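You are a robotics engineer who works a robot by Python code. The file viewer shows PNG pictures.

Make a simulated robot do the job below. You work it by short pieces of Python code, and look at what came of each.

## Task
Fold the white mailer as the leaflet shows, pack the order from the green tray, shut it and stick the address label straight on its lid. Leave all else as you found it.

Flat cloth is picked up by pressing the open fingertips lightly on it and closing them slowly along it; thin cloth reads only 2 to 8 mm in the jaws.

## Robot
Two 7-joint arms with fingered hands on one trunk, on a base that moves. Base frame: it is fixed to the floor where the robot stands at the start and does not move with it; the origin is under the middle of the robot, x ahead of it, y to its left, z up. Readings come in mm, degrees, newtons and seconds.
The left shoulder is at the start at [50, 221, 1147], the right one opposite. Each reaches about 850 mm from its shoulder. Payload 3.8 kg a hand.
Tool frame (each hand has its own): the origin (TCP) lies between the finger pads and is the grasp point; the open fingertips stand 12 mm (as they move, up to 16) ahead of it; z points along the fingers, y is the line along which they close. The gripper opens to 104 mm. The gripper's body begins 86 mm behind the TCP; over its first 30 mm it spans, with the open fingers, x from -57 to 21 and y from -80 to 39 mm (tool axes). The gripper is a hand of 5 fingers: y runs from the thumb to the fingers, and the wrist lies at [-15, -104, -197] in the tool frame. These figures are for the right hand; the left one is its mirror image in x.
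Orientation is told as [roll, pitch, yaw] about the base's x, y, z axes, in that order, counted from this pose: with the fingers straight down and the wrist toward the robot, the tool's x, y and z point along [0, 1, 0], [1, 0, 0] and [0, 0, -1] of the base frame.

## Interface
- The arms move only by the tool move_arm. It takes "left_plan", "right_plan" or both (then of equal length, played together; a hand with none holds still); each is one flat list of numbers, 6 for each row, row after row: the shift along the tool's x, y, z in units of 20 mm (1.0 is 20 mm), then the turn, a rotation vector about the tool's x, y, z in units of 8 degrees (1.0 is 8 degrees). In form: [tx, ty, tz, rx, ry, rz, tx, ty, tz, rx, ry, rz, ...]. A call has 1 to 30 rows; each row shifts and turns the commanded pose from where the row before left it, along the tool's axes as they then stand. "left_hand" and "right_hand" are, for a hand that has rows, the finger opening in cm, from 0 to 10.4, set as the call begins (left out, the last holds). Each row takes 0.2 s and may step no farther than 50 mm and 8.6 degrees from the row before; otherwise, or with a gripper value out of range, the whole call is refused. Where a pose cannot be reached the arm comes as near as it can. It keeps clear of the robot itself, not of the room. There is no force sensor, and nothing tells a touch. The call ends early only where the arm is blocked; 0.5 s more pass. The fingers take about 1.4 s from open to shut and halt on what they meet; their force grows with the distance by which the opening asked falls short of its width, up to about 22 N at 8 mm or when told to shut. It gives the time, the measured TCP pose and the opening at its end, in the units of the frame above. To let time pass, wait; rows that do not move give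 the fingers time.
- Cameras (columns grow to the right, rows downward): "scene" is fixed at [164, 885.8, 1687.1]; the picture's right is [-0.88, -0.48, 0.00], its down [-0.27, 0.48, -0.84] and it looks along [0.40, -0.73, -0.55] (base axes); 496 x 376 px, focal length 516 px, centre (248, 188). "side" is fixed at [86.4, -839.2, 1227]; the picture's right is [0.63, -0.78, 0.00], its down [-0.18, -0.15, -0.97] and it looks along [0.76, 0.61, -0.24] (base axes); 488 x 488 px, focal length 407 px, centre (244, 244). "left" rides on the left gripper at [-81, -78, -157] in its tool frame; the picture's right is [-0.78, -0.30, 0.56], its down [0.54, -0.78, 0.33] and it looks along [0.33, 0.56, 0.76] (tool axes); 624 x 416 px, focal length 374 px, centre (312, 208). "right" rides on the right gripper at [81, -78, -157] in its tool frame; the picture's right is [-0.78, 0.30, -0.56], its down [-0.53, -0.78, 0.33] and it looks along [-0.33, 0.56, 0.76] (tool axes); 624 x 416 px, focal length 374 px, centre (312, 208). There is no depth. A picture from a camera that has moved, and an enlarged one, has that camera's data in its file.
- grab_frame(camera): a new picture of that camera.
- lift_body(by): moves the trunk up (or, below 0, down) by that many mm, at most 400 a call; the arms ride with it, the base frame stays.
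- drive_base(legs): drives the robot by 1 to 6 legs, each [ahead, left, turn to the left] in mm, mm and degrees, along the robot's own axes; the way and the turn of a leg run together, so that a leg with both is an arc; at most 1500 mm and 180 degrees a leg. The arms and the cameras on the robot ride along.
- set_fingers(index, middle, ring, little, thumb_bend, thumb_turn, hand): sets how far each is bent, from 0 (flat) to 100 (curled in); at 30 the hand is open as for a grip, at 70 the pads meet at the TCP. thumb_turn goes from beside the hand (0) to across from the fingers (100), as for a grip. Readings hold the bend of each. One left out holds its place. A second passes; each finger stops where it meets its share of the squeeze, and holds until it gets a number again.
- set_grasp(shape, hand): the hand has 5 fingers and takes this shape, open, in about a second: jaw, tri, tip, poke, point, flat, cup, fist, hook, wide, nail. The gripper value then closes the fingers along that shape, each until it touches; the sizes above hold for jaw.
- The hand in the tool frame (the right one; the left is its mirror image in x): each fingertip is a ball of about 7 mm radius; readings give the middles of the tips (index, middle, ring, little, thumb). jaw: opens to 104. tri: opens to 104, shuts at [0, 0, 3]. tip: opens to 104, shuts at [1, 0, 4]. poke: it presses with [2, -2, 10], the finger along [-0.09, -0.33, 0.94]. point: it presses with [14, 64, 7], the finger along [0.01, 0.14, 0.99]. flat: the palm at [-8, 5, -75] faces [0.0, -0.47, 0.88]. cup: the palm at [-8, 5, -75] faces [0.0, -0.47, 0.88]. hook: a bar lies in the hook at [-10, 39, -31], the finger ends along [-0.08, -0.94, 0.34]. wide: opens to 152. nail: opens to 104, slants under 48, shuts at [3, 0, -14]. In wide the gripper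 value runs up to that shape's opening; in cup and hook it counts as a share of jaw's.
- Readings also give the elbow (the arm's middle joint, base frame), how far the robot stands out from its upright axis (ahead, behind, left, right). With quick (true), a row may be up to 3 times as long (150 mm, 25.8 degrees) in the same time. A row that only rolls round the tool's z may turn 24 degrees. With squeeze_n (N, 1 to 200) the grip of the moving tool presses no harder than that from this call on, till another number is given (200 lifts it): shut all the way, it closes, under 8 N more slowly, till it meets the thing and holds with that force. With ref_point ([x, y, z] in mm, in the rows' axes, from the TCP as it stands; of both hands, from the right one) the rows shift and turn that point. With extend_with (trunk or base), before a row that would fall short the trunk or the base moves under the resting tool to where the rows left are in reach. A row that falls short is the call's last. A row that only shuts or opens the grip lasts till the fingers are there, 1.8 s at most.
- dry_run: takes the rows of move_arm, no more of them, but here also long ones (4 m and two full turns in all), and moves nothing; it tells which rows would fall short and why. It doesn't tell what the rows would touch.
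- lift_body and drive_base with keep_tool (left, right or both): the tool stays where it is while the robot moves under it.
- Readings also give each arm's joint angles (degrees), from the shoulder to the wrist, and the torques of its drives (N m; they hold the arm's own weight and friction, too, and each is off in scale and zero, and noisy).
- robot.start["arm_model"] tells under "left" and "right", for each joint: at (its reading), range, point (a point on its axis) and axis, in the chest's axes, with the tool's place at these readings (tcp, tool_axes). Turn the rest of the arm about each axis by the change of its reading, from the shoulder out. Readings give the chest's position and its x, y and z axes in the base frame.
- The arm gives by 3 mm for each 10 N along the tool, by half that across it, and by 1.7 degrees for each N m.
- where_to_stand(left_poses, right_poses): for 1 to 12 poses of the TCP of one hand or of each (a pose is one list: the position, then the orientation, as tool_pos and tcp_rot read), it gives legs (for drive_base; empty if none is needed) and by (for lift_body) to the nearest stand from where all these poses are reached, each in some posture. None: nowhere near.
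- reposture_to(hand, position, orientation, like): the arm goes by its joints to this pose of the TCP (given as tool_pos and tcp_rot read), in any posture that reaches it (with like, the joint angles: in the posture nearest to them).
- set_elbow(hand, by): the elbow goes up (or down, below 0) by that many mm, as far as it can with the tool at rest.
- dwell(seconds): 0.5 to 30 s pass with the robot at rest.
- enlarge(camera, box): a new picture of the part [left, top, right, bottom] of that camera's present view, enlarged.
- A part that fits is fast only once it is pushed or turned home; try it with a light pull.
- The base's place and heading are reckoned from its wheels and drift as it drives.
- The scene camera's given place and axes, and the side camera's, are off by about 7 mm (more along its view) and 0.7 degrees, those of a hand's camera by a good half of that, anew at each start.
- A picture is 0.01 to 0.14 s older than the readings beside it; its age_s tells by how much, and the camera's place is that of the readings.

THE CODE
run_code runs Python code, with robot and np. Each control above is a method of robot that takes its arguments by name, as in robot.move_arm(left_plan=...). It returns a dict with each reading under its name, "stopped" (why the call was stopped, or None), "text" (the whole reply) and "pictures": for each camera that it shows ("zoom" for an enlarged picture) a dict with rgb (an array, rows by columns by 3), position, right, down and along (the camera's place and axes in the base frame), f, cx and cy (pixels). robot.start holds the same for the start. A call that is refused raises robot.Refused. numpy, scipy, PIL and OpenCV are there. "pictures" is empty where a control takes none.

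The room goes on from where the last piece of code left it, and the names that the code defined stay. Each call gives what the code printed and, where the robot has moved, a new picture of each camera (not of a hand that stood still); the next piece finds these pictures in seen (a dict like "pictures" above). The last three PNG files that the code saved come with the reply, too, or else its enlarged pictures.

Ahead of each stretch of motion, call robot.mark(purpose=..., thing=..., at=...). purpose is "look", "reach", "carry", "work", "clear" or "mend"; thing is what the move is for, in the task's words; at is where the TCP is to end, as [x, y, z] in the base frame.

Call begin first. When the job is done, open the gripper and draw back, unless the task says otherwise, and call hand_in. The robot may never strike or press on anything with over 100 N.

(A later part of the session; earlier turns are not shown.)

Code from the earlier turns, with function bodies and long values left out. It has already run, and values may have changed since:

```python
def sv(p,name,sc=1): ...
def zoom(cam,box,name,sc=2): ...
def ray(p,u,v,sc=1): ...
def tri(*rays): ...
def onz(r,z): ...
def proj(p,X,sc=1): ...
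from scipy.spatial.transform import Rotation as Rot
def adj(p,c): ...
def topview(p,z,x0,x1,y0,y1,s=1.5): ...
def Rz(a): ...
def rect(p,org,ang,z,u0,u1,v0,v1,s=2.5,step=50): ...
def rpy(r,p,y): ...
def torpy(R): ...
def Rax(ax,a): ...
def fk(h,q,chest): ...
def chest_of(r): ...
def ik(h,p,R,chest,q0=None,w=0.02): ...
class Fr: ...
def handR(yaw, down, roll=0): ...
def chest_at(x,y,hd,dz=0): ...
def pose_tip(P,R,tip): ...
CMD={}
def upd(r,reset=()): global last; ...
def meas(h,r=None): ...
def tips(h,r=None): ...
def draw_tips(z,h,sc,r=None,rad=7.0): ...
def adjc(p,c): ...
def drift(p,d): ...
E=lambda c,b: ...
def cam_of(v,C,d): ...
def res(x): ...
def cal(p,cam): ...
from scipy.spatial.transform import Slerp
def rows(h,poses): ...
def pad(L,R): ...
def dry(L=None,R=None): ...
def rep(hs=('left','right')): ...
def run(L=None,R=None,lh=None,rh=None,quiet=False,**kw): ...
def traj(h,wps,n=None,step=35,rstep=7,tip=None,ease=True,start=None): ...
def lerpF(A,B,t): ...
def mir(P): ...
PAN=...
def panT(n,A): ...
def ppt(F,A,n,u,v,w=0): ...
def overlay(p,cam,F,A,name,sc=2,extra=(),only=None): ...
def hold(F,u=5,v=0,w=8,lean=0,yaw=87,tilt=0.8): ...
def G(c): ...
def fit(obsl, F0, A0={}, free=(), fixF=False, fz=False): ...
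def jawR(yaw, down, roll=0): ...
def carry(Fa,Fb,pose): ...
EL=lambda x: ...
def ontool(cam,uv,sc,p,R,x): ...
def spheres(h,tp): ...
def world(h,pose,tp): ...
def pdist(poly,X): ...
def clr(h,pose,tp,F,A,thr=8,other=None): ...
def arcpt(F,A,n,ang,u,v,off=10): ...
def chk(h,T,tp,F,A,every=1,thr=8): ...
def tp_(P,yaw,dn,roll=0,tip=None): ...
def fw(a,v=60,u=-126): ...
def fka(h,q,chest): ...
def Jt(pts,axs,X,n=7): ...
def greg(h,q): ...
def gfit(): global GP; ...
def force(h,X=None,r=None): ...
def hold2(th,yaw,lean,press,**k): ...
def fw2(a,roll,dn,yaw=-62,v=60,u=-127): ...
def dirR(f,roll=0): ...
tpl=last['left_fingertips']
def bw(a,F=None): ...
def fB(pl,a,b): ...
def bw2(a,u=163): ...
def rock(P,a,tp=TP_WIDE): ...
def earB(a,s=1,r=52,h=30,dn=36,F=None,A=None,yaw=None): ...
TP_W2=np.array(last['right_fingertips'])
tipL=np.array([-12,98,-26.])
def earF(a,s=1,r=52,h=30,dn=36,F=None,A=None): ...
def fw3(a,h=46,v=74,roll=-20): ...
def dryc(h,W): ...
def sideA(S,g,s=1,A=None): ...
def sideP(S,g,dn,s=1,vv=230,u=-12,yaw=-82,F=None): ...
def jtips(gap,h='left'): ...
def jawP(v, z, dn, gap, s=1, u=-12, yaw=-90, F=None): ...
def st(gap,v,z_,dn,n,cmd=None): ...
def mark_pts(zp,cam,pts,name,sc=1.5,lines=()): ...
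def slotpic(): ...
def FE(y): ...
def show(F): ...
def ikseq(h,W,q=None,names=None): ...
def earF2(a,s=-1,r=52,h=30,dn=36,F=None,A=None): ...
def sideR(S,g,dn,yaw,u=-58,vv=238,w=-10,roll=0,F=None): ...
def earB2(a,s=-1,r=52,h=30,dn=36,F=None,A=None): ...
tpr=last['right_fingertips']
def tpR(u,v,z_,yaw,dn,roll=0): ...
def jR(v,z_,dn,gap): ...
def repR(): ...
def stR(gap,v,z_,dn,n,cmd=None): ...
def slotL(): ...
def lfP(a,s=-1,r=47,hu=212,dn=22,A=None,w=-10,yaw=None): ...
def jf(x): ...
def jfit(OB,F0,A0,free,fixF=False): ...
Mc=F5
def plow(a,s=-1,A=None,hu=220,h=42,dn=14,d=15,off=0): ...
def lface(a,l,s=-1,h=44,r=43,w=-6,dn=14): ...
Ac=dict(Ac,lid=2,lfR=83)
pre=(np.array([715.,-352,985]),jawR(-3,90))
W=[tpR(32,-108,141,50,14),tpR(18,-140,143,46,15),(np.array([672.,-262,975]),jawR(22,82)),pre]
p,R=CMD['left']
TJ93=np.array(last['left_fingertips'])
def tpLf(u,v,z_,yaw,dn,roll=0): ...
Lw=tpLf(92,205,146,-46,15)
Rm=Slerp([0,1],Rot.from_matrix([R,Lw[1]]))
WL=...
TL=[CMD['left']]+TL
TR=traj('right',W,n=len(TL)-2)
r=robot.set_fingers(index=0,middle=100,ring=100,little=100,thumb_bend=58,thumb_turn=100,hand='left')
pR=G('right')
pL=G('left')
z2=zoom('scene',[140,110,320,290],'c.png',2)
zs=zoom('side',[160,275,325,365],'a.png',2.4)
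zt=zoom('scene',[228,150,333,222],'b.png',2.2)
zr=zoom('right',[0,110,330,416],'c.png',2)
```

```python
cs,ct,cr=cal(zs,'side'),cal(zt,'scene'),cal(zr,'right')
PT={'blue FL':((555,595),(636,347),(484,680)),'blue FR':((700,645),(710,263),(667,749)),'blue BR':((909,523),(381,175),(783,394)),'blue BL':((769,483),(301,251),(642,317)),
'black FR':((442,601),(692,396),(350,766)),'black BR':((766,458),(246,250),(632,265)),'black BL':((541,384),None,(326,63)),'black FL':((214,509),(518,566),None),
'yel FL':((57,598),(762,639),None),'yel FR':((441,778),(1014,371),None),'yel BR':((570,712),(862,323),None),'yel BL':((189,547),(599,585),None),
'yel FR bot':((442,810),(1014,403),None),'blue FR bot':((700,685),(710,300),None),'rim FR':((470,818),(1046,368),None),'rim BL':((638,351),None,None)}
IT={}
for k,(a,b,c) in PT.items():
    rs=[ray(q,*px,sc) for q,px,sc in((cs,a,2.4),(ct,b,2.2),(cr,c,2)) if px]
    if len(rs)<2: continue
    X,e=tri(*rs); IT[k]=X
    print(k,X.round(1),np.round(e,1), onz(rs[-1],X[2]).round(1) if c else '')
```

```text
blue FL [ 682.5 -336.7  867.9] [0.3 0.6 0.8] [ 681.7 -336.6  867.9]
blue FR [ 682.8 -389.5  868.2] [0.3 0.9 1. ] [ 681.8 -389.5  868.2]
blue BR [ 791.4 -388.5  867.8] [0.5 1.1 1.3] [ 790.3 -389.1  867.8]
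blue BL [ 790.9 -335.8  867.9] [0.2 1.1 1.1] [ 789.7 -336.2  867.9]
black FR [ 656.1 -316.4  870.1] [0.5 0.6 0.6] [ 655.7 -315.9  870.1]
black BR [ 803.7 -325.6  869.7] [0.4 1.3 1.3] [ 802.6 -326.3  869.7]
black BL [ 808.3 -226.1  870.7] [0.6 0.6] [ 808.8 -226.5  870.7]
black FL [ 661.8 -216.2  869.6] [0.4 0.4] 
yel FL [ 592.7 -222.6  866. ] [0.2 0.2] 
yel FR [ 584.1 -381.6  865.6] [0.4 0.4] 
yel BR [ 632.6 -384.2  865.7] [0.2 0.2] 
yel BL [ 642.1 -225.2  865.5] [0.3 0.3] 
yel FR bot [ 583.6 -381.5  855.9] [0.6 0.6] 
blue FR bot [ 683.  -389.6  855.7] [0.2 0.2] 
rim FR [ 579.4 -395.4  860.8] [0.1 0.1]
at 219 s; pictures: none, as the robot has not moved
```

```python
r=robot.set_grasp(shape='wide',hand='right'); upd(r); print(r['t'],r['right_fingertips'],r['right_finger_gap'])
Ac=dict(Ac,lid=1,lfR=85)
def wt(gap):
    t=np.array(TP_W2,float); k=(gap-122)/2
    t[:4,1]+=k; t[4,1]-=k; t[:,2]+=-k*0.55
    return t
Gb=(np.array([736.0,-358.5,864.8]),jawR(0.4,90))
def place(u,v,z_,yaw,off): 
    # item centre at (u,v); off = item centre in tool x,y
    R=jawR(Mc.ang+yaw,90); return Mc.p(u,v,z_)-R@np.array([off[0],off[1],0]),R
Pb=place(-13,4,9.3,70,(-4,0))
print(Mc.inv(Pb[0]),clr('right',Pb,wt(120),Mc,Ac,25))
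Wc=[(Gb[0]+[0,0,40],Gb[1]),(np.array([700.,-290,955]),jawR(18,90)),(Mc.p(-75,-150,112),jawR(Mc.ang+48,90)),(Mc.p(-40,-35,110),jawR(Mc.ang+66,90)),(Pb[0]+[0,0,60],Pb[1]),(Pb[0]+[0,0,15],Pb[1]),Pb]
Tc=traj('right',Wc,step=36,start=Gb); print(len(Tc))
def item_clr(T,dims,off,F,A,thr=12):
    # dims along tool x,y,z ; off centre in tool
    g=np.array([[a,b,c] for a in np.linspace(-1,1,9) for b in np.linspace(-1,1,9) for c in(-1,1)])*np.array(dims)/2+off
    for i,(p,R) in enumerate(T):
        Y=F.inv(p+g@R.T); out=[]
        for n in PAN:
            Rr,t=panT(n,A); d=pdist(PAN[n][3],(Y-t)@Rr).min()
            if d<thr: out.append(f'{n} {d:.0f}')
        if out: print('item',i,out)
chk('right',Tc,wt(110),Mc,Ac,thr=14); item_clr(Tc,(53,108,12),np.array([-4,0,3]),Mc,Ac)
dryc('right',[Gb]+Wc)
```

```text
220.0 [[6.4, 82.0, -13.5], [-11.3, 83.5, -13.4], [-27.1, 81.4, -16.4], [-44.3, 75.0, -35.2], [-0.1, -83.2, -14.1]] 150.5
[-16.8   5.4   9.3] ['base:index 14', 'base:index_tip 5', 'base:middle 12', 'base:middle_tip 2', 'base:ring 16', 'base:ring_tip 6', 'base:thumb 14', 'base:thumb_tip 4', 'B:little 21', 'B:little_tip 22', 'lid:little 25', 'lfR:wrist 17', 'TABLE:middle_tip 5']
17
16 ['base:index 11', 'base:index_tip 2', 'base:middle 9', 'base:middle_tip -0', 'base:ring 13', 'base:ring_tip 4', 'base:thumb 12', 'base:thumb_tip 1', 'TABLE:middle_tip 2']
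item 16 ['base 0']
right hand would fall short: row 4 (row 4: joint 4 at its end (1 is at the shoulder); short by 12.0 mm and 1.0 degrees; another posture of the arm reaches the last pose; with extend_with the robot looks for a place from which the rows are in reach)
at 220 s; pictures: scene, right, left, side
```

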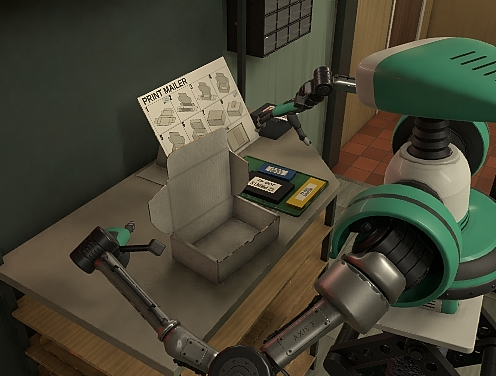

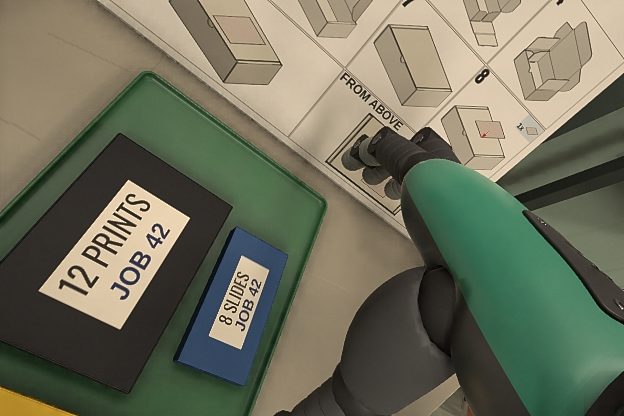

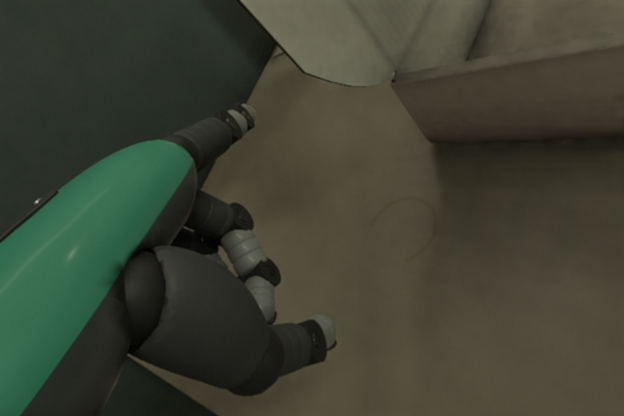

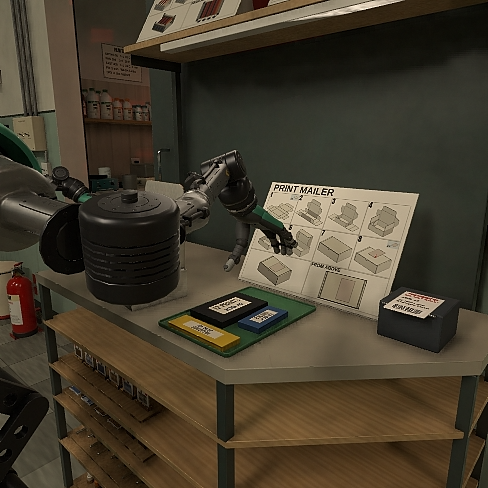

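```python
ch=chest_of(last); _,_,pts=fk('right',last['right_joint angles'],ch); print('shoulder',pts[1],ch[0],last['trunk travel left (down, up)'])
q=np.array(last['right_joint angles'],float); q[3]=144; _,_,p2=fk('right',q,ch); print('min sw',np.linalg.norm(p2[5]-p2[1]))
def wr(w): return w[0]+w[1]@np.array([-15,-104,-197.])
for w in [Gb]+Wc: print(wr(w).round(0),round(np.linalg.norm(wr(w)-pts[1])))
Gy=(np.array([613.,-299,864]),jawR(-3.2,90))
for w in [Gy,(np.array([620.,-200,950]),jawR(-5,90)),(Mc.p(-45,-110,100),jawR(-8,90)),(Mc.p(-45,-110,100),jawR(-8,100))]: print('y',wr(w).round(0),round(np.linalg.norm(wr(w)-pts[1])))
```

```text
shoulder [ 276.7 -211.7 1167.4] [ 232.6    8.3 1171.8] [-245.0, 211.0]
min sw 250.16816274162323
[ 632. -374. 1062.] 405
[ 632. -374. 1102.] 396
[ 606. -336. 1152.] 352
[ 519. -199. 1162.] 243
[ 602. -111. 1160.] 340
[ 639.  -79. 1119.] 389
[ 639.  -79. 1074.] 397
[ 639.  -79. 1059.] 400
y [ 508. -308. 1061.] 273
y [ 515. -206. 1147.] 239
y [ 525.  -90. 1150.] 277
y [ 560.  -95. 1165.] 306
at 220 s; pictures: none, as the robot has not moved
```

```python
Gb=(np.array([734.5,-357.0,865.0]),jawR(0.4,90))
T=traj('right',[(Gb[0]+[0,0,45],Gb[1]),Gb],step=28)
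run(R=T,rh=12.8,quiet=True)
print(tips('right').round(1),last['right_finger_gap'],force('right'))
zs=zoom('side',[215,275,315,350],'a.png',2)
```

```text
[[ 807.6 -352.   868.4]
 [ 809.4 -369.1  868.4]
 [ 808.8 -386.5  870.9]
 [ 805.8 -401.4  891.1]
 [ 666.7 -359.   869.1]] 127.6 [0.8 0.3 0.2]
at 222 s; pictures: scene, right, left, side, a.png
```

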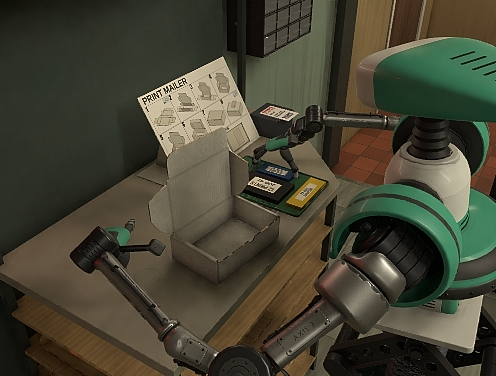

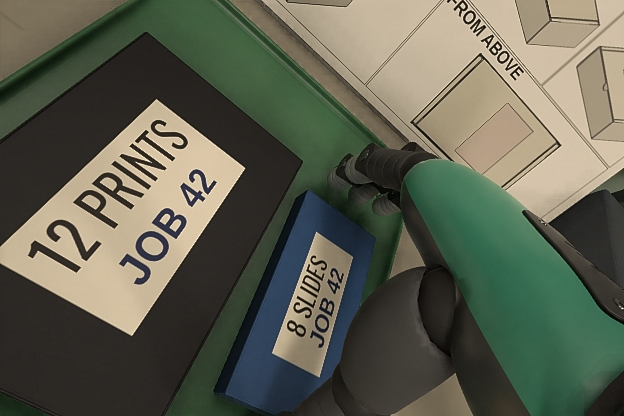

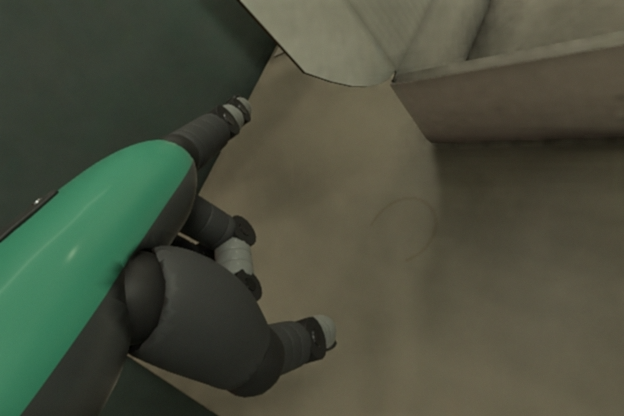

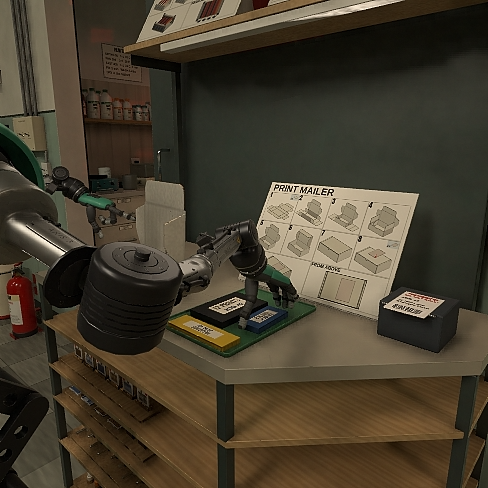

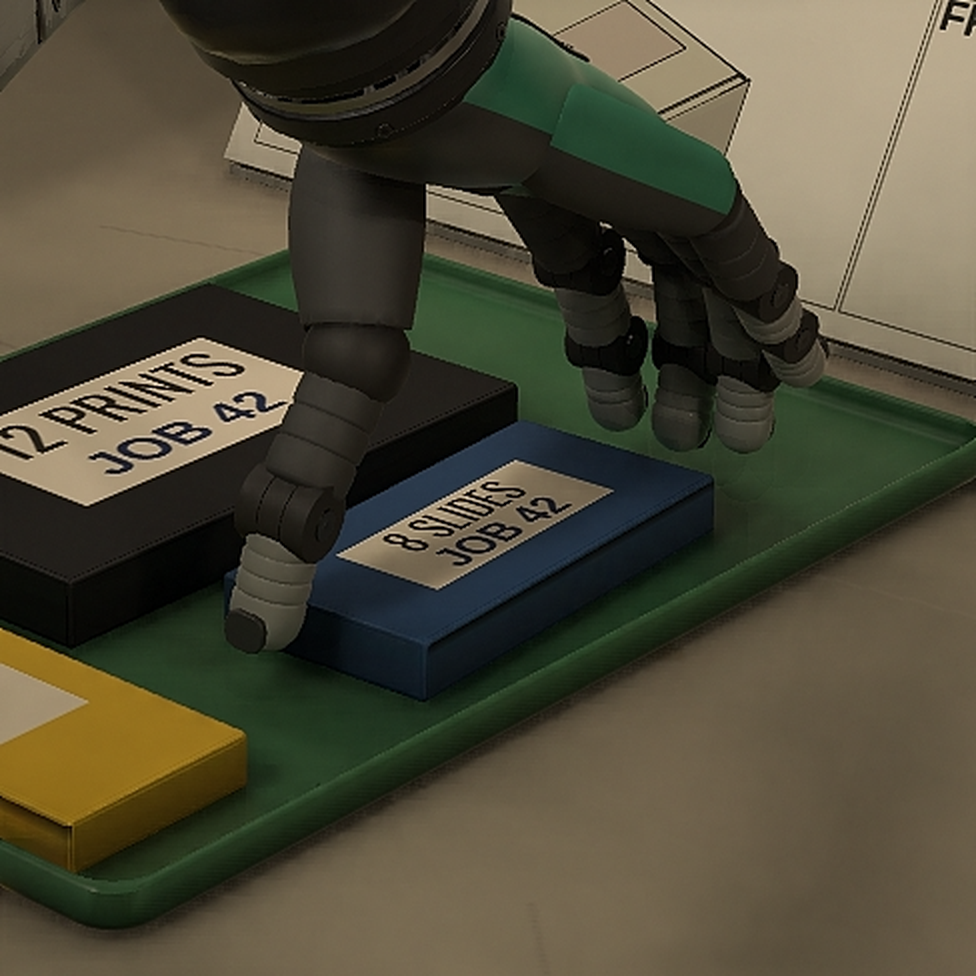

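```python
p,R=CMD['right']
run(R=[(p-[0,0,1.5],R)]*2,rh=9.0,squeeze_n=14,quiet=True)
print(last['t'],tips('right').round(1),last['right_finger_gap'],force('right'))
Gm=meas('right')
zs=zoom('side',[215,275,315,350],'a.png',2)
```

```text
222.7 [[ 798.1 -353.6  863.3]
 [ 795.7 -370.2  863.8]
 [ 795.  -386.8  866.1]
 [ 791.6 -401.7  883.9]
 [ 673.3 -359.8  865.3]] 106.1 [-0.5 -0.5 -4.1]
at 223 s; pictures: scene, right, side, a.png
```

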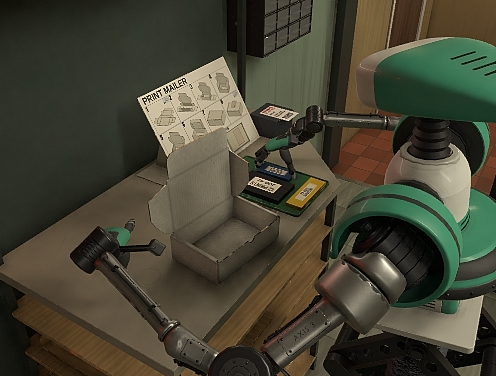

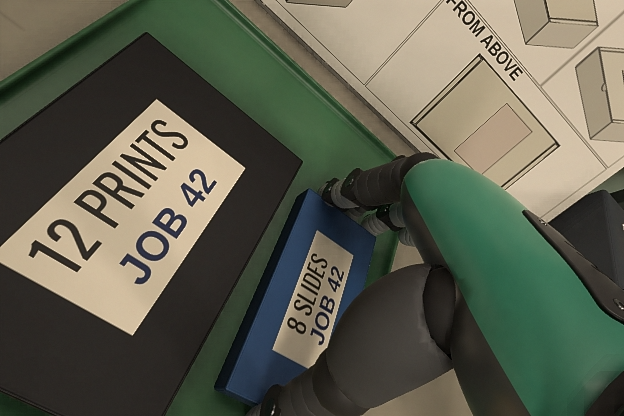

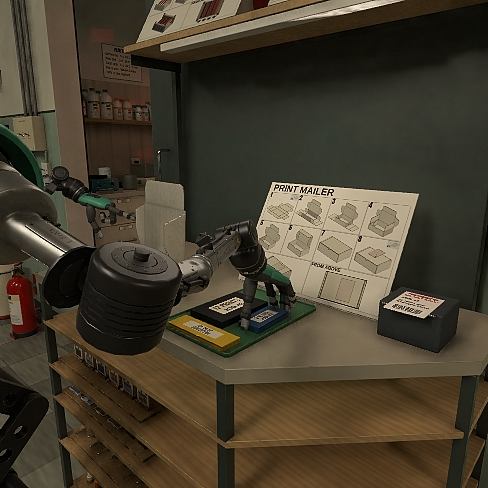

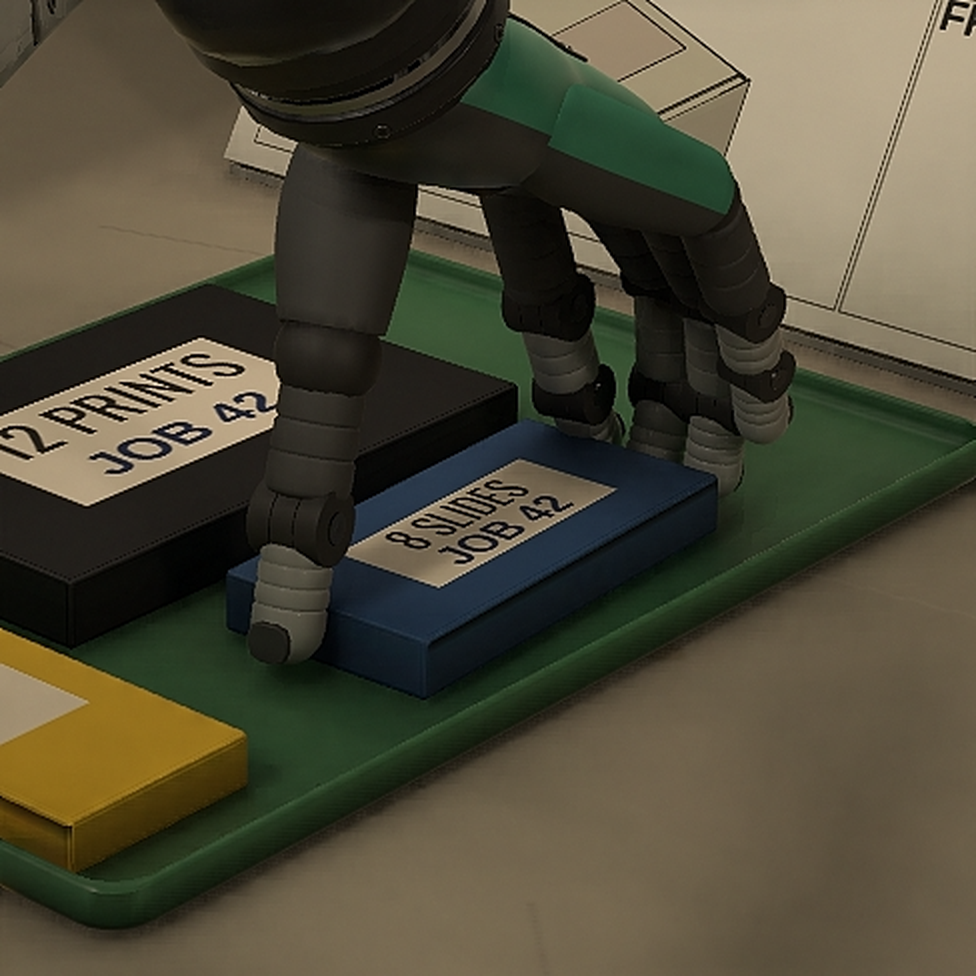

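```python
robot.mark(purpose='carry',thing='blue slide box',at=[float(a) for a in Pb[0]])
r=robot.lift_body(by=110,keep_tool='left'); print(r['stopped'],r['t']); upd(r,reset=('right',))
ch=chest_of(last); rep(); print(ch[0],fk('right',last['right_joint angles'],ch)[2][1],last['right_finger_gap'],force('right'),last['left_bend'])
zs=zoom('side',[190,200,330,340],'a.png',2)
```

```text
None 225.0
left pos [785.7 273.4 951.3] rpy [ -0.2 -12.9 -56.5] err [ 1.7 -2.1 -0.3] [-0.   0.2  0.2] gap 113.6 
   q [37.9, 42.9, -29.2, 72.8, 91.4, -63.1, -58.7] tq [15.11, 4.54, 5.39, 4.69, 0.49, 0.07, -0.09] elb [388.2, 421.7, 1118.5] 
   tips [[-12.1, 99.2, -28.3], [10.1, -7.7, -58.3], [23.0, -9.7, -63.3], [36.2, -9.6, -66.7], [-0.3, -25.1, 3.1]]
right pos [ 737.2 -359.3  972.1] rpy [-0.1 -0.1  0.5] err [0. 0. 0.] [0. 0. 0.] gap 103.5 
   q [14.8, 61.2, -14.8, 103.7, 49.1, -61.7, 22.6] tq [7.98, 9.68, 13.66, 3.43, -0.03, 0.75, 0.03] elb [318.2, -465.0, 1146.7] 
   tips [[6.0, 60.5, 2.3], [-11.3, 58.9, 2.5], [-27.9, 58.1, 0.2], [-42.8, 54.7, -17.6], [-0.1, -63.4, 0.1]]
[ 205.1    8.5 1283.9] [ 249.5 -211.5 1283. ] 103.5 [-0.2  0.2  1.8] [0.0, 100.0, 100.0, 100.0, 58.0, 100.0]
at 225 s; pictures: scene, right, side, a.png
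```

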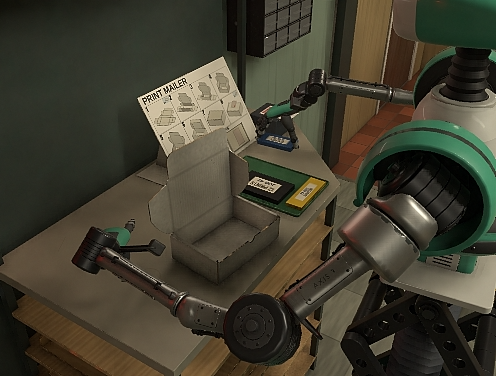

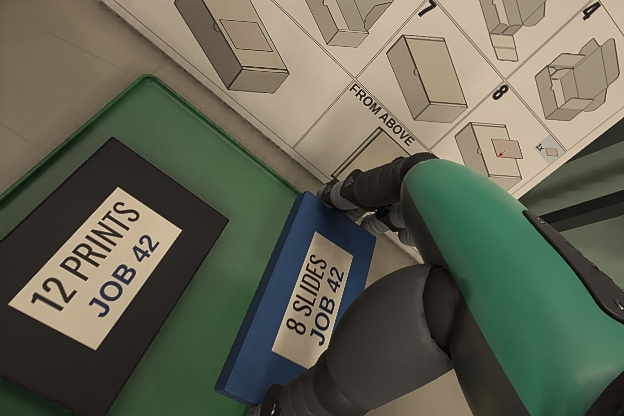

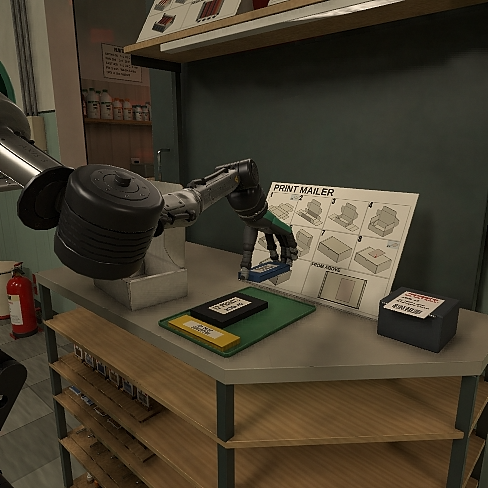

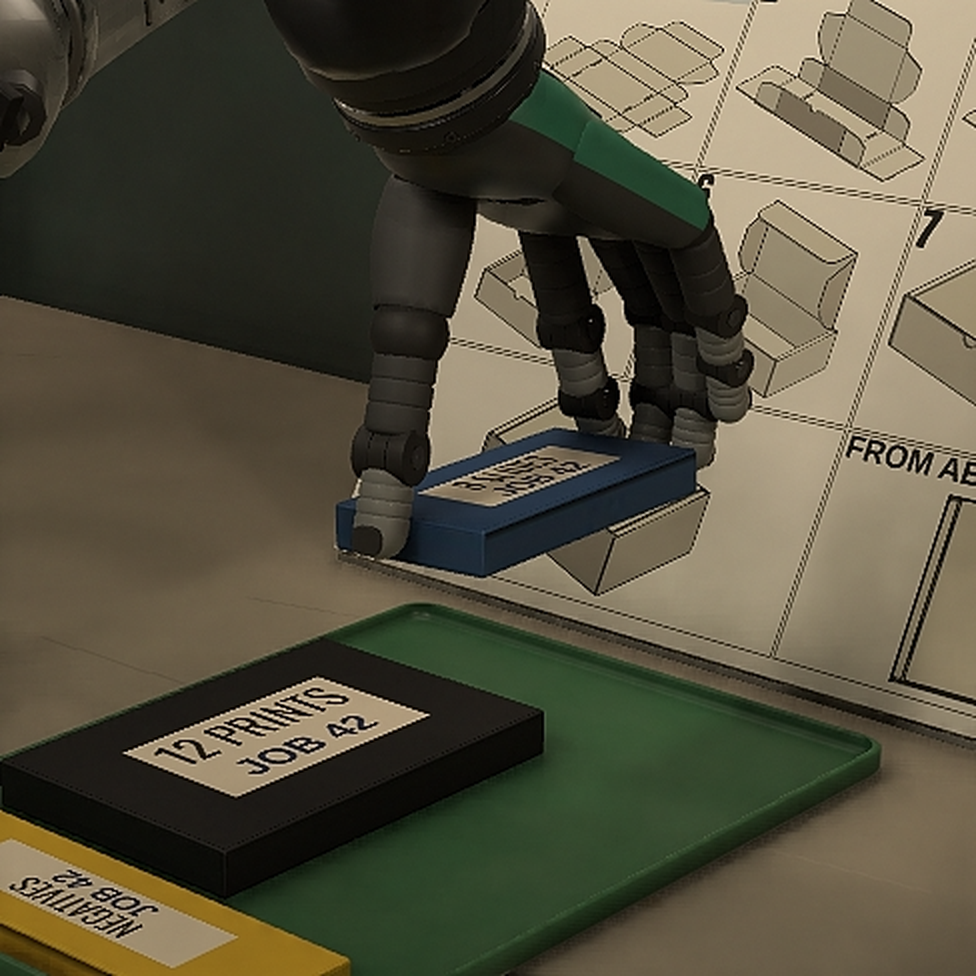

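```python
print(Gm[0])
Pb=place(-12,4,Gm[0][2]-855.7,70,(-4,0))
Wc=[(np.array([685.,-255,968]),jawR(22,90)),(Mc.p(-68,-140,110),jawR(Mc.ang+52,90)),(Mc.p(-38,-35,104),jawR(Mc.ang+67,90)),(Pb[0]+[0,0,62],Pb[1]),(Pb[0]+[0,0,12],Pb[1])]
Tc=traj('right',Wc,step=36)+[(Pb[0]+[0,0,3],Pb[1]),Pb]; print(len(Tc))
tp_now=last['right_fingertips']
chk('right',Tc[:-2],tp_now,Mc,Ac,thr=14); item_clr(Tc[:-2],(53,108,12),np.array([-4,0,3.6]),Mc,Ac)
r=dry(R=Tc)
if 'every row' in r['text']:
    run(R=Tc); print(force('right'),Mc.inv(tips('right')).round(0),last['right_finger_gap'])
    z2=zoom('scene',[160,150,300,290],'c.png',2); overlay(z2,'scene',Mc,Ac,'c.png',2)
```

```text
[ 736.7 -359.3  865.8]
17
8 ['lfR:little 13']
14 ['base:index_tip 13', 'base:middle_tip 13']
17 rows: every row is in reach
right fingertips at the last pose, as now bent (base frame): [[706.0, 73.0, 862.0], [720.0, 63.0, 861.0], [734.0, 54.0, 864.0], [745.0, 43.0, 882.0], [648.0, -36.0, 864.0]]
t 228.8 chest [205.0, 8.6, 1283.9]
right pos [679.7  19.8 864.6] rpy [-0.2 -0.2 58.9] err [-0.2  1.9  1.5] [ 0.1 -0.3 -0.3] gap 100.6 
   q [31.4, 24.3, -50.0, 93.7, 45.5, -59.1, -13.1] tq [8.7, 1.65, 9.1, 5.63, 0.28, 0.73, -0.01] elb [405.1, -308.1, 1057.5] 
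   tips [[6.2, 60.7, 2.4], [-11.2, 60.2, 3.0], [-27.5, 60.9, 0.1], [-42.8, 54.7, -17.6], [-1.3, -61.1, 0.9]]
[ 0.4  0.6 -1.1] [[ -1.  66.   9.]
 [ 15.  60.   9.]
 [ 31.  55.  12.]
 [ 43.  44.  30.]
 [-36. -51.  10.]] 100.6
at 229 s; pictures: scene, right, side, c.png
```

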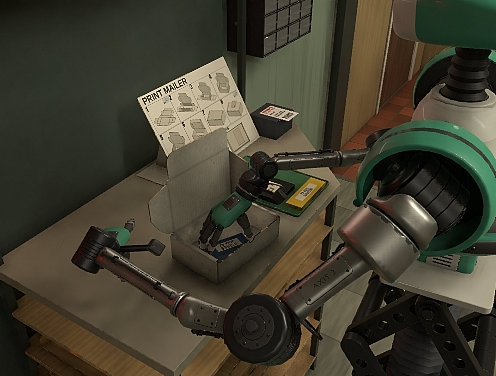

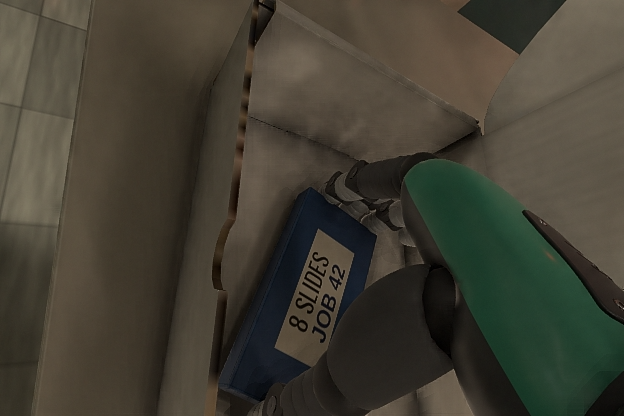

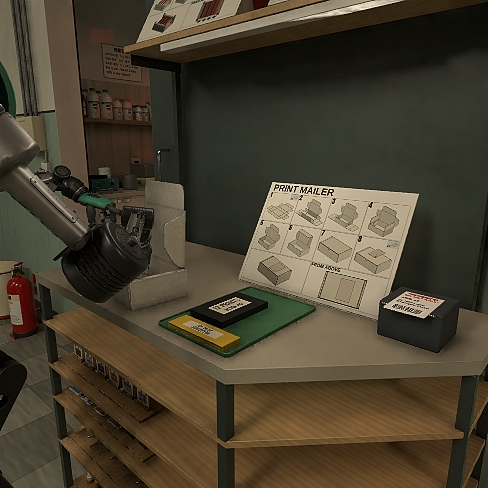

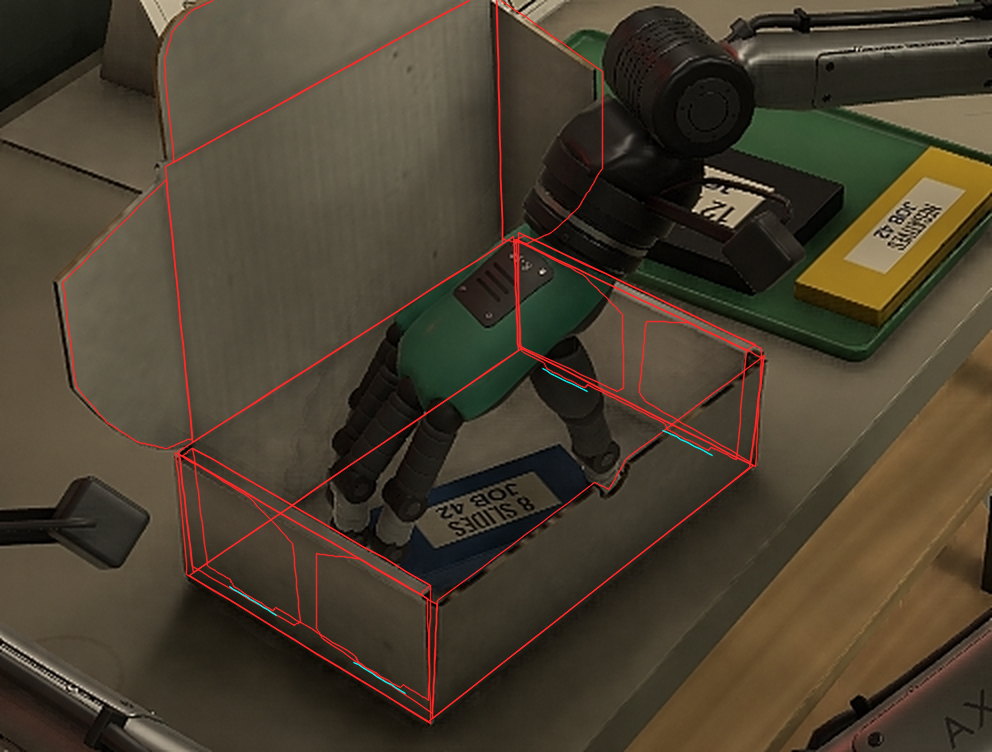

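```python
pR=G('right'); overlay(pR,'right',Mc,Ac,'a.png',1.7,only=['base','F','B','lid','IL','lfL','SL'])
zz=zoom('right',[400,70,540,170],'b.png',1.6); overlay(zz,'right',Mc,Ac,'b.png',1.6,only=['base','F','B','lid','IL','lfL','SL'])
for px in((0,290),(285,0)): print(onz(ray(cr,*px,2),860.5).round(1))
```

```text
[ 721.2 -201.2  860.5]
[ 825.8 -207.2  860.5]
at 229 s; pictures: a.png, b.png
```

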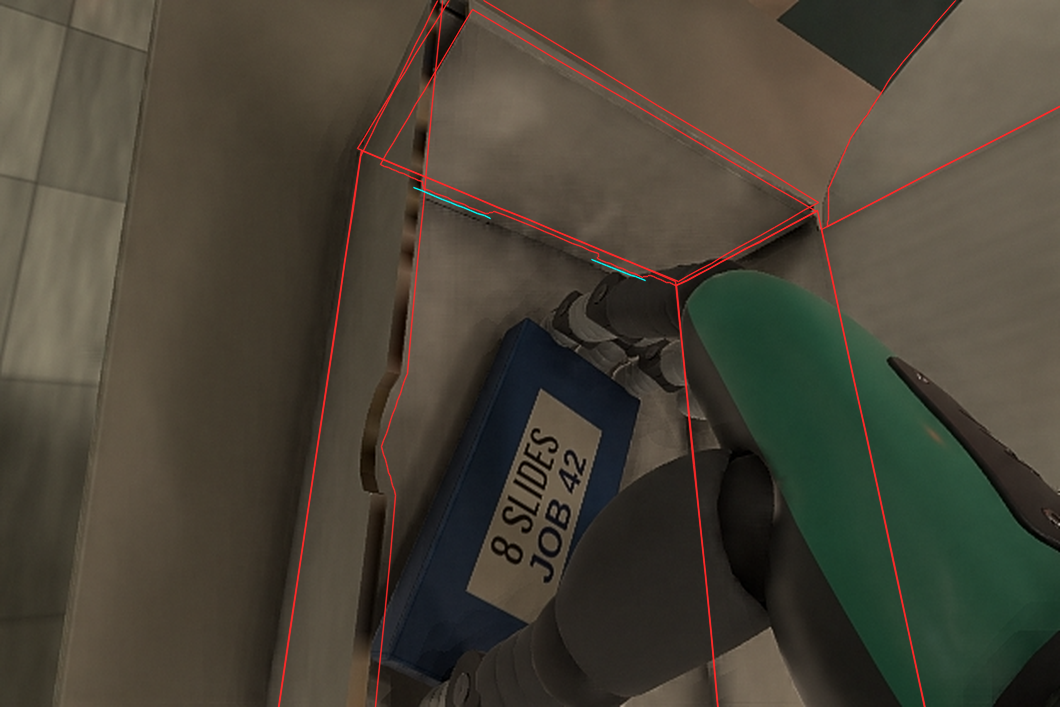

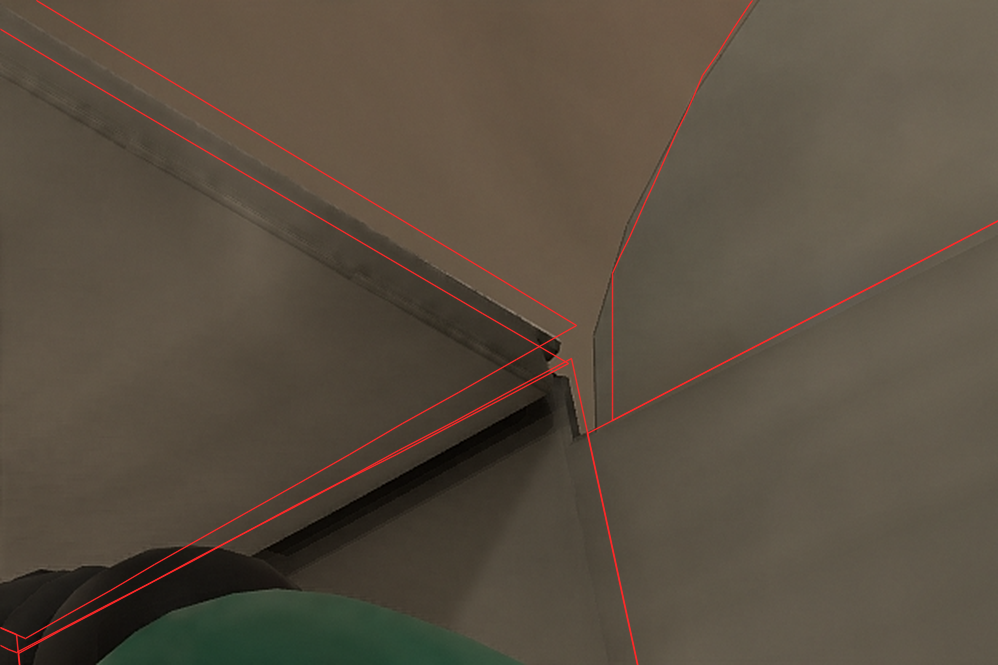

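```python
cb=np.mean([IT[k] for k in('black FR','black BR','black BL','black FL')],0); print(cb)
Rk=jawR(86.4,90); Gk=(np.array([cb[0],cb[1],866.8])+Rk@np.array([5,-2.5,0.])+np.array([-1,1,0]),Rk); print(Gk[0])
p,R=CMD['right']
W=[(p+[0,0,25],R),(Mc.p(-24,2,88),R),(Mc.p(-52,-50,110),jawR(Mc.ang+74,90)),(Mc.p(-60,-170,105),jawR(74,90)),(np.array([700.,-262,935]),jawR(84,90)),(Gk[0]+[0,0,35],Rk),Gk]
T=[(p+[0,0,0.8],R)]+traj('right',W,step=38); print(len(T))
chk('right',T[2:],wt(120),Mc,Ac,thr=14)
robot.mark(purpose='reach',thing='black print box on the green tray',at=[float(a) for a in Gk[0]])
r=dry(R=T)
if 'every row' in r['text']:
    run(R=T,rh=12.0); print(force('right'),tips('right').round(0),last['right_finger_gap'])
    zt=zoom('scene',[160,140,333,290],'c.png',2)
```

```text
[ 732.5 -271.1  870. ]
[ 726.3 -272.3  866.8]
15
12 ['TABLE:middle_tip 10']
15 rows: every row is in reach
right fingertips at the last pose, as now bent (base frame): [[724.0, -211.0, 866.0], [741.0, -213.0, 865.0], [758.0, -214.0, 868.0], [773.0, -220.0, 886.0], [723.0, -333.0, 867.0]]
t 233.5 chest [205.0, 8.5, 1283.8]
right pos [ 725.5 -270.2  868. ] rpy [-0.2 -0.1 86.3] err [-0.8  2.1  1.2] [ 0.1 -0.2 -0.1] gap 122.4 
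   q [37.9, 41.6, -34.0, 64.6, 88.1, -79.8, -84.9] tq [10.62, 6.17, 10.07, 3.7, 0.67, 0.17, -0.12] elb [409.4, -392.1, 1114.2] 
   tips [[5.7, 67.1, -2.0], [-10.8, 66.7, -1.0], [-27.7, 67.9, -4.1], [-43.9, 63.6, -23.5], [0.3, -68.2, -2.4]]
[ 0.9  0.5 -1.3] [[ 724. -203.  870.]
 [ 741. -204.  869.]
 [ 758. -204.  872.]
 [ 773. -210.  892.]
 [ 721. -338.  870.]] 122.4
at 233 s; pictures: scene, right, side, c.png
```

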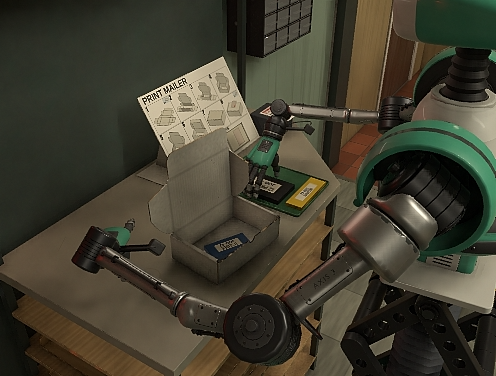

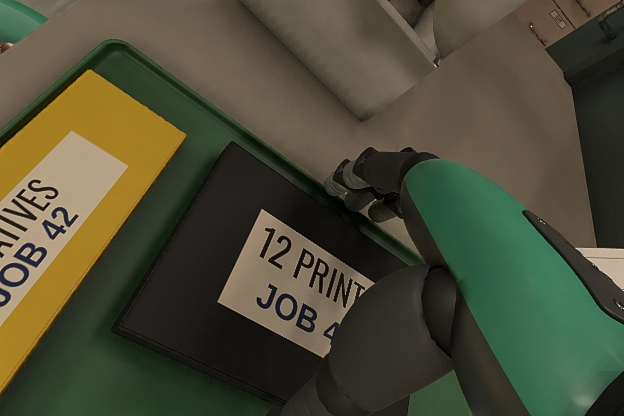

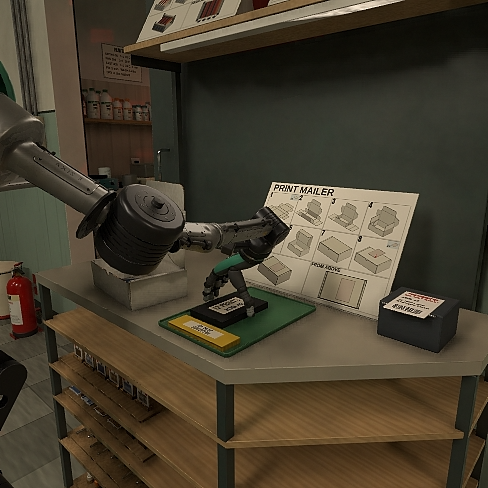

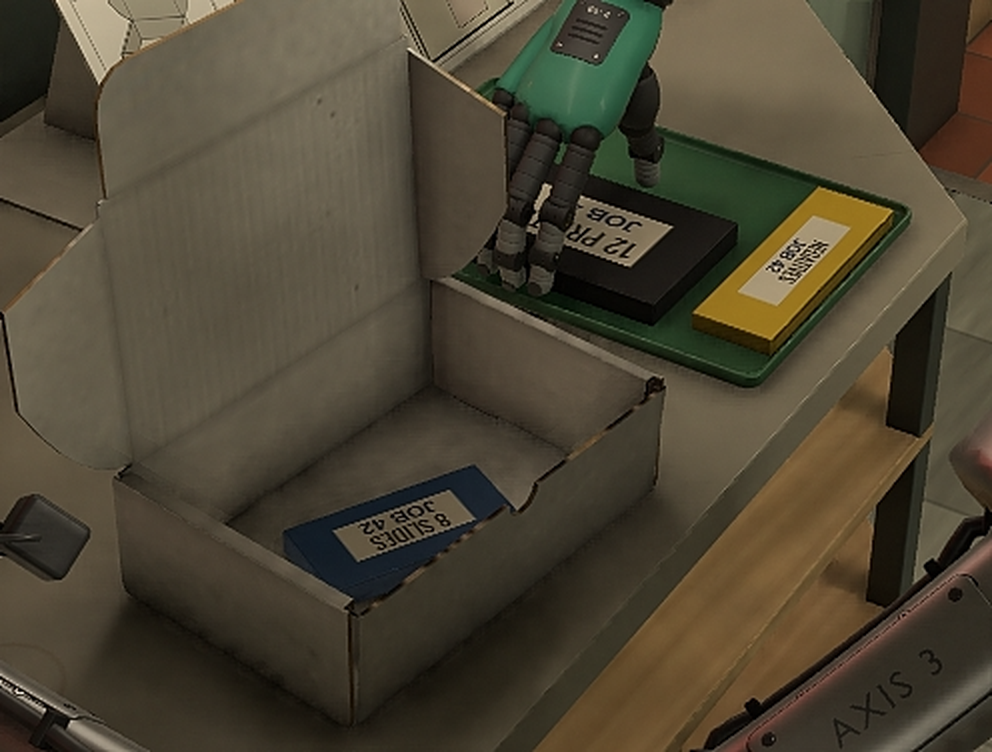

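```python
p,R=CMD['right']
run(R=[(p+[0,-2,0],R),(p+[0,-2,-0.7],R),(p+[0,-2,-1.2],R)],rh=8.5,squeeze_n=16,quiet=True)
print(last['t'],tips('right').round(1),last['right_finger_gap'],force('right'))
Gm=meas('right'); print(Gm[0])
robot.mark(purpose='carry',thing='black print box',at=[float(a) for a in Mc.p(-6,5,23)])
p,R=CMD['right']
run(R=traj('right',[(p+[-4,0,45],R),(np.array([690.,-250,948]),jawR(82,90))],step=28),quiet=True)
print(last['t'],last['right_fingertips'],last['right_finger_gap'],force('right'))
zs=zoom('side',[160,220,290,340],'a.png',2)
pR=G('right'); sv(pR,'b.png',1.6)
```

```text
234.6 [[ 723.6 -217.4  863.8]
 [ 741.  -219.6  862.2]
 [ 757.3 -220.4  867.1]
 [ 771.9 -223.9  883.9]
 [ 722.  -332.4  864.1]] 94.8 [-0.1  1.5 -2.3]
[ 725.9 -275.1  866.4]
236.1 [[5.3, 56.6, 4.4], [-10.7, 54.1, 3.9], [-27.5, 55.1, -0.2], [-42.8, 49.4, -15.3], [-0.3, -59.1, 2.1]] 98.1 [ 0.4 -0.3  2.5]
at 236 s; pictures: scene, right, side, a.png, b.png
```

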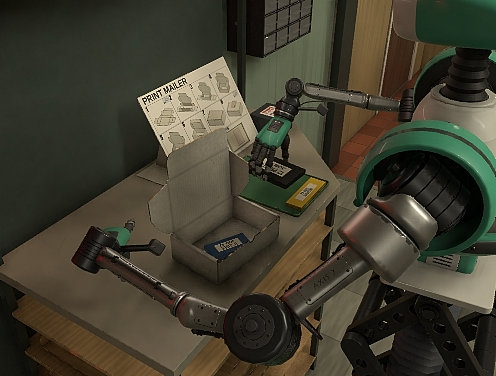

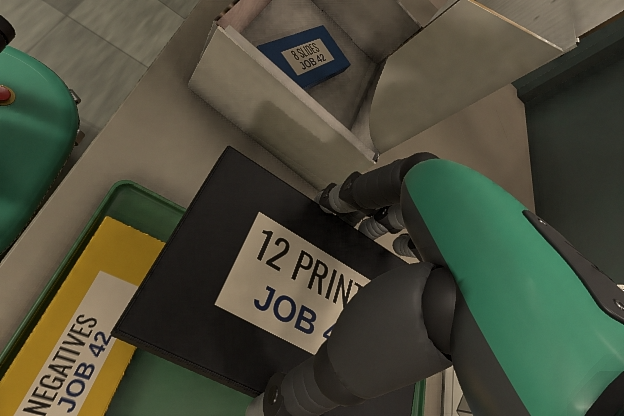

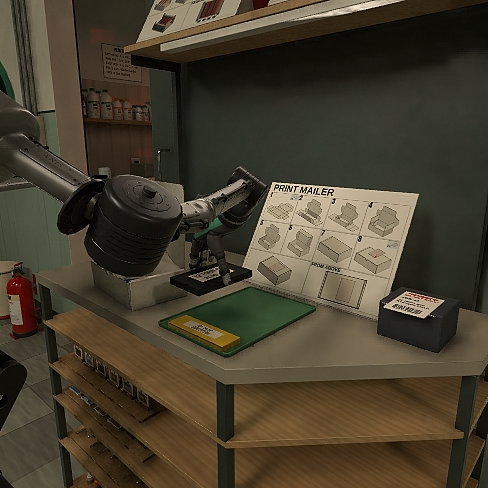

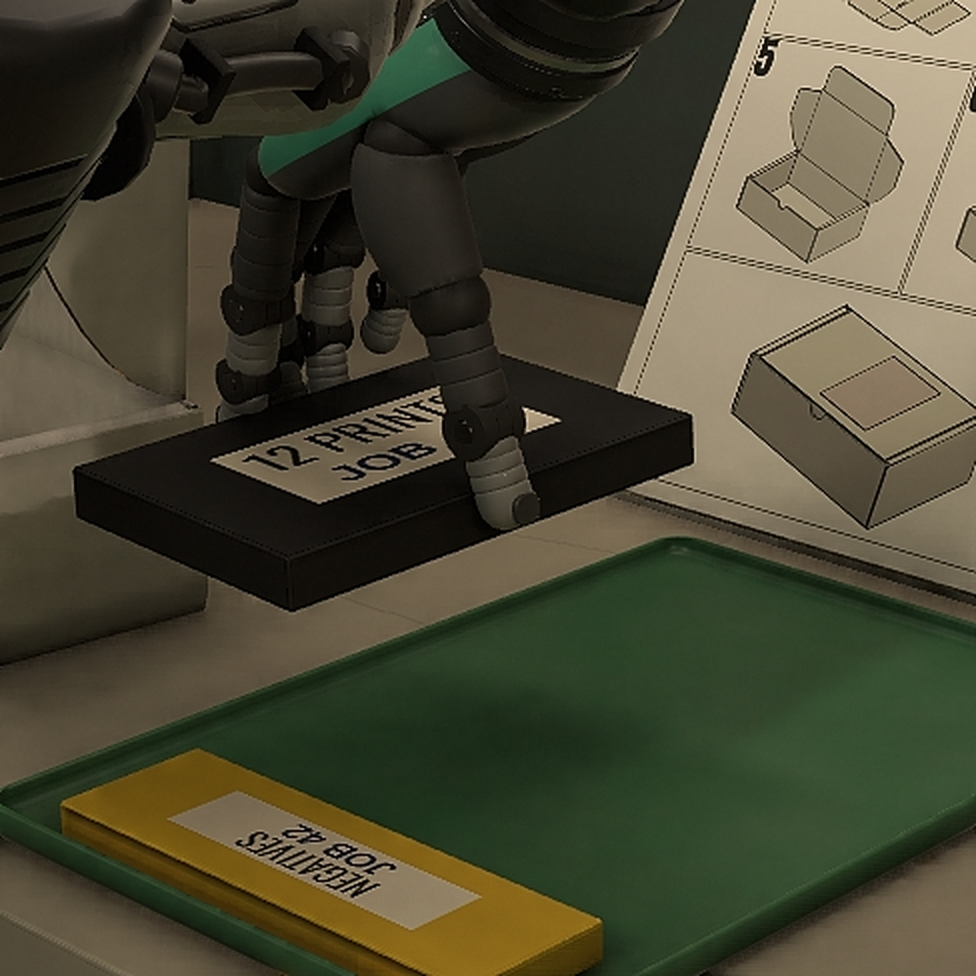

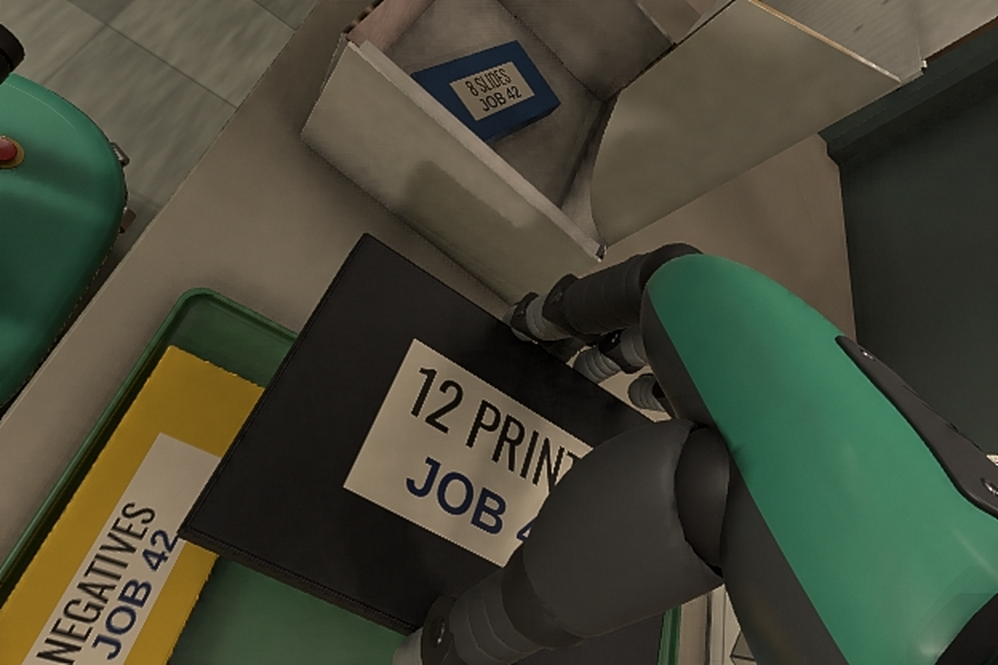

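```python
cs=cal(zs,'side'); cR=cal(pR,'right'); pm,Rm_=meas('right')
X1,e1=tri(ray(cs,74,469,2),ray(cR,366,234,1.6)); X2,e2=tri(ray(cs,288,554,2),ray(cR,181,531,1.6))
X3=onz(ray(cs,693,413,2),X2[2]); X4=onz(ray(cs,505,353,2),X1[2])
for X in(X1,X2,X3,X4): print(((X-pm)@Rm_).round(1))
print(e1,e2)
tp_now=last['right_fingertips']
offK=np.array([-6,-0.5,3.5])
Pk=place(-5.5,2,12.2+(Gm[0][2]-855.7),0,offK[:2])
Wc=[(Mc.p(-62,-175,112),jawR(Mc.ang+70,90)),(Mc.p(-72,-90,114),jawR(Mc.ang+45,90)),(Mc.p(-45,-10,110),jawR(Mc.ang+17,90)),(Pk[0]+[0,0,80]+Mc.R@np.array([-4,0,0.]),jawR(Mc.ang+2,90)),(Pk[0]+[0,0,55],Pk[1]),(Pk[0]+[0,0,14],Pk[1])]
Tc=traj('right',Wc,step=32)+[(Pk[0]+[0,0,4],Pk[1]),Pk]; print(len(Tc),Mc.inv(Pk[0]))
chk('right',Tc,tp_now,Mc,Ac,thr=12); item_clr(Tc,(148,100,14),offK,Mc,Ac)
r=dry(R=Tc)
```

```text
[69.8 48.8  1.6]
[ 69.5 -51.2   0.3]
[-94.2 -35.5   0.4]
[-96.4  53.9   1.6]
[0.5267979489794595, 0.5267979489793839] [1.3748788835796635, 1.3748788835796784]
19 [-5.   8.  22.9]
14 ['lid:middle 11']
15 ['F:thumb 10', 'F:thumb_tip 6', 'B:middle 10', 'lid:middle 10']
16 ['F:thumb 9', 'F:thumb_tip 5', 'B:middle 9', 'lid:middle 10']
17 ['F:thumb 8', 'F:thumb_tip 5', 'B:middle 9', 'lid:middle 12']
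18 ['base:index_tip 12', 'F:thumb 8', 'F:thumb_tip 4', 'B:middle 9']
item 7 ['lfR 4']
item 8 ['lfR 9']
19 rows: every row is in reach
right fingertips at the last pose, as now bent (base frame): [[747.0, 14.0, 873.0], [742.0, -2.0, 873.0], [740.0, -18.0, 877.0], [731.0, -33.0, 892.0], [633.0, 30.0, 875.0]]
at 236 s; pictures: scene, side
```

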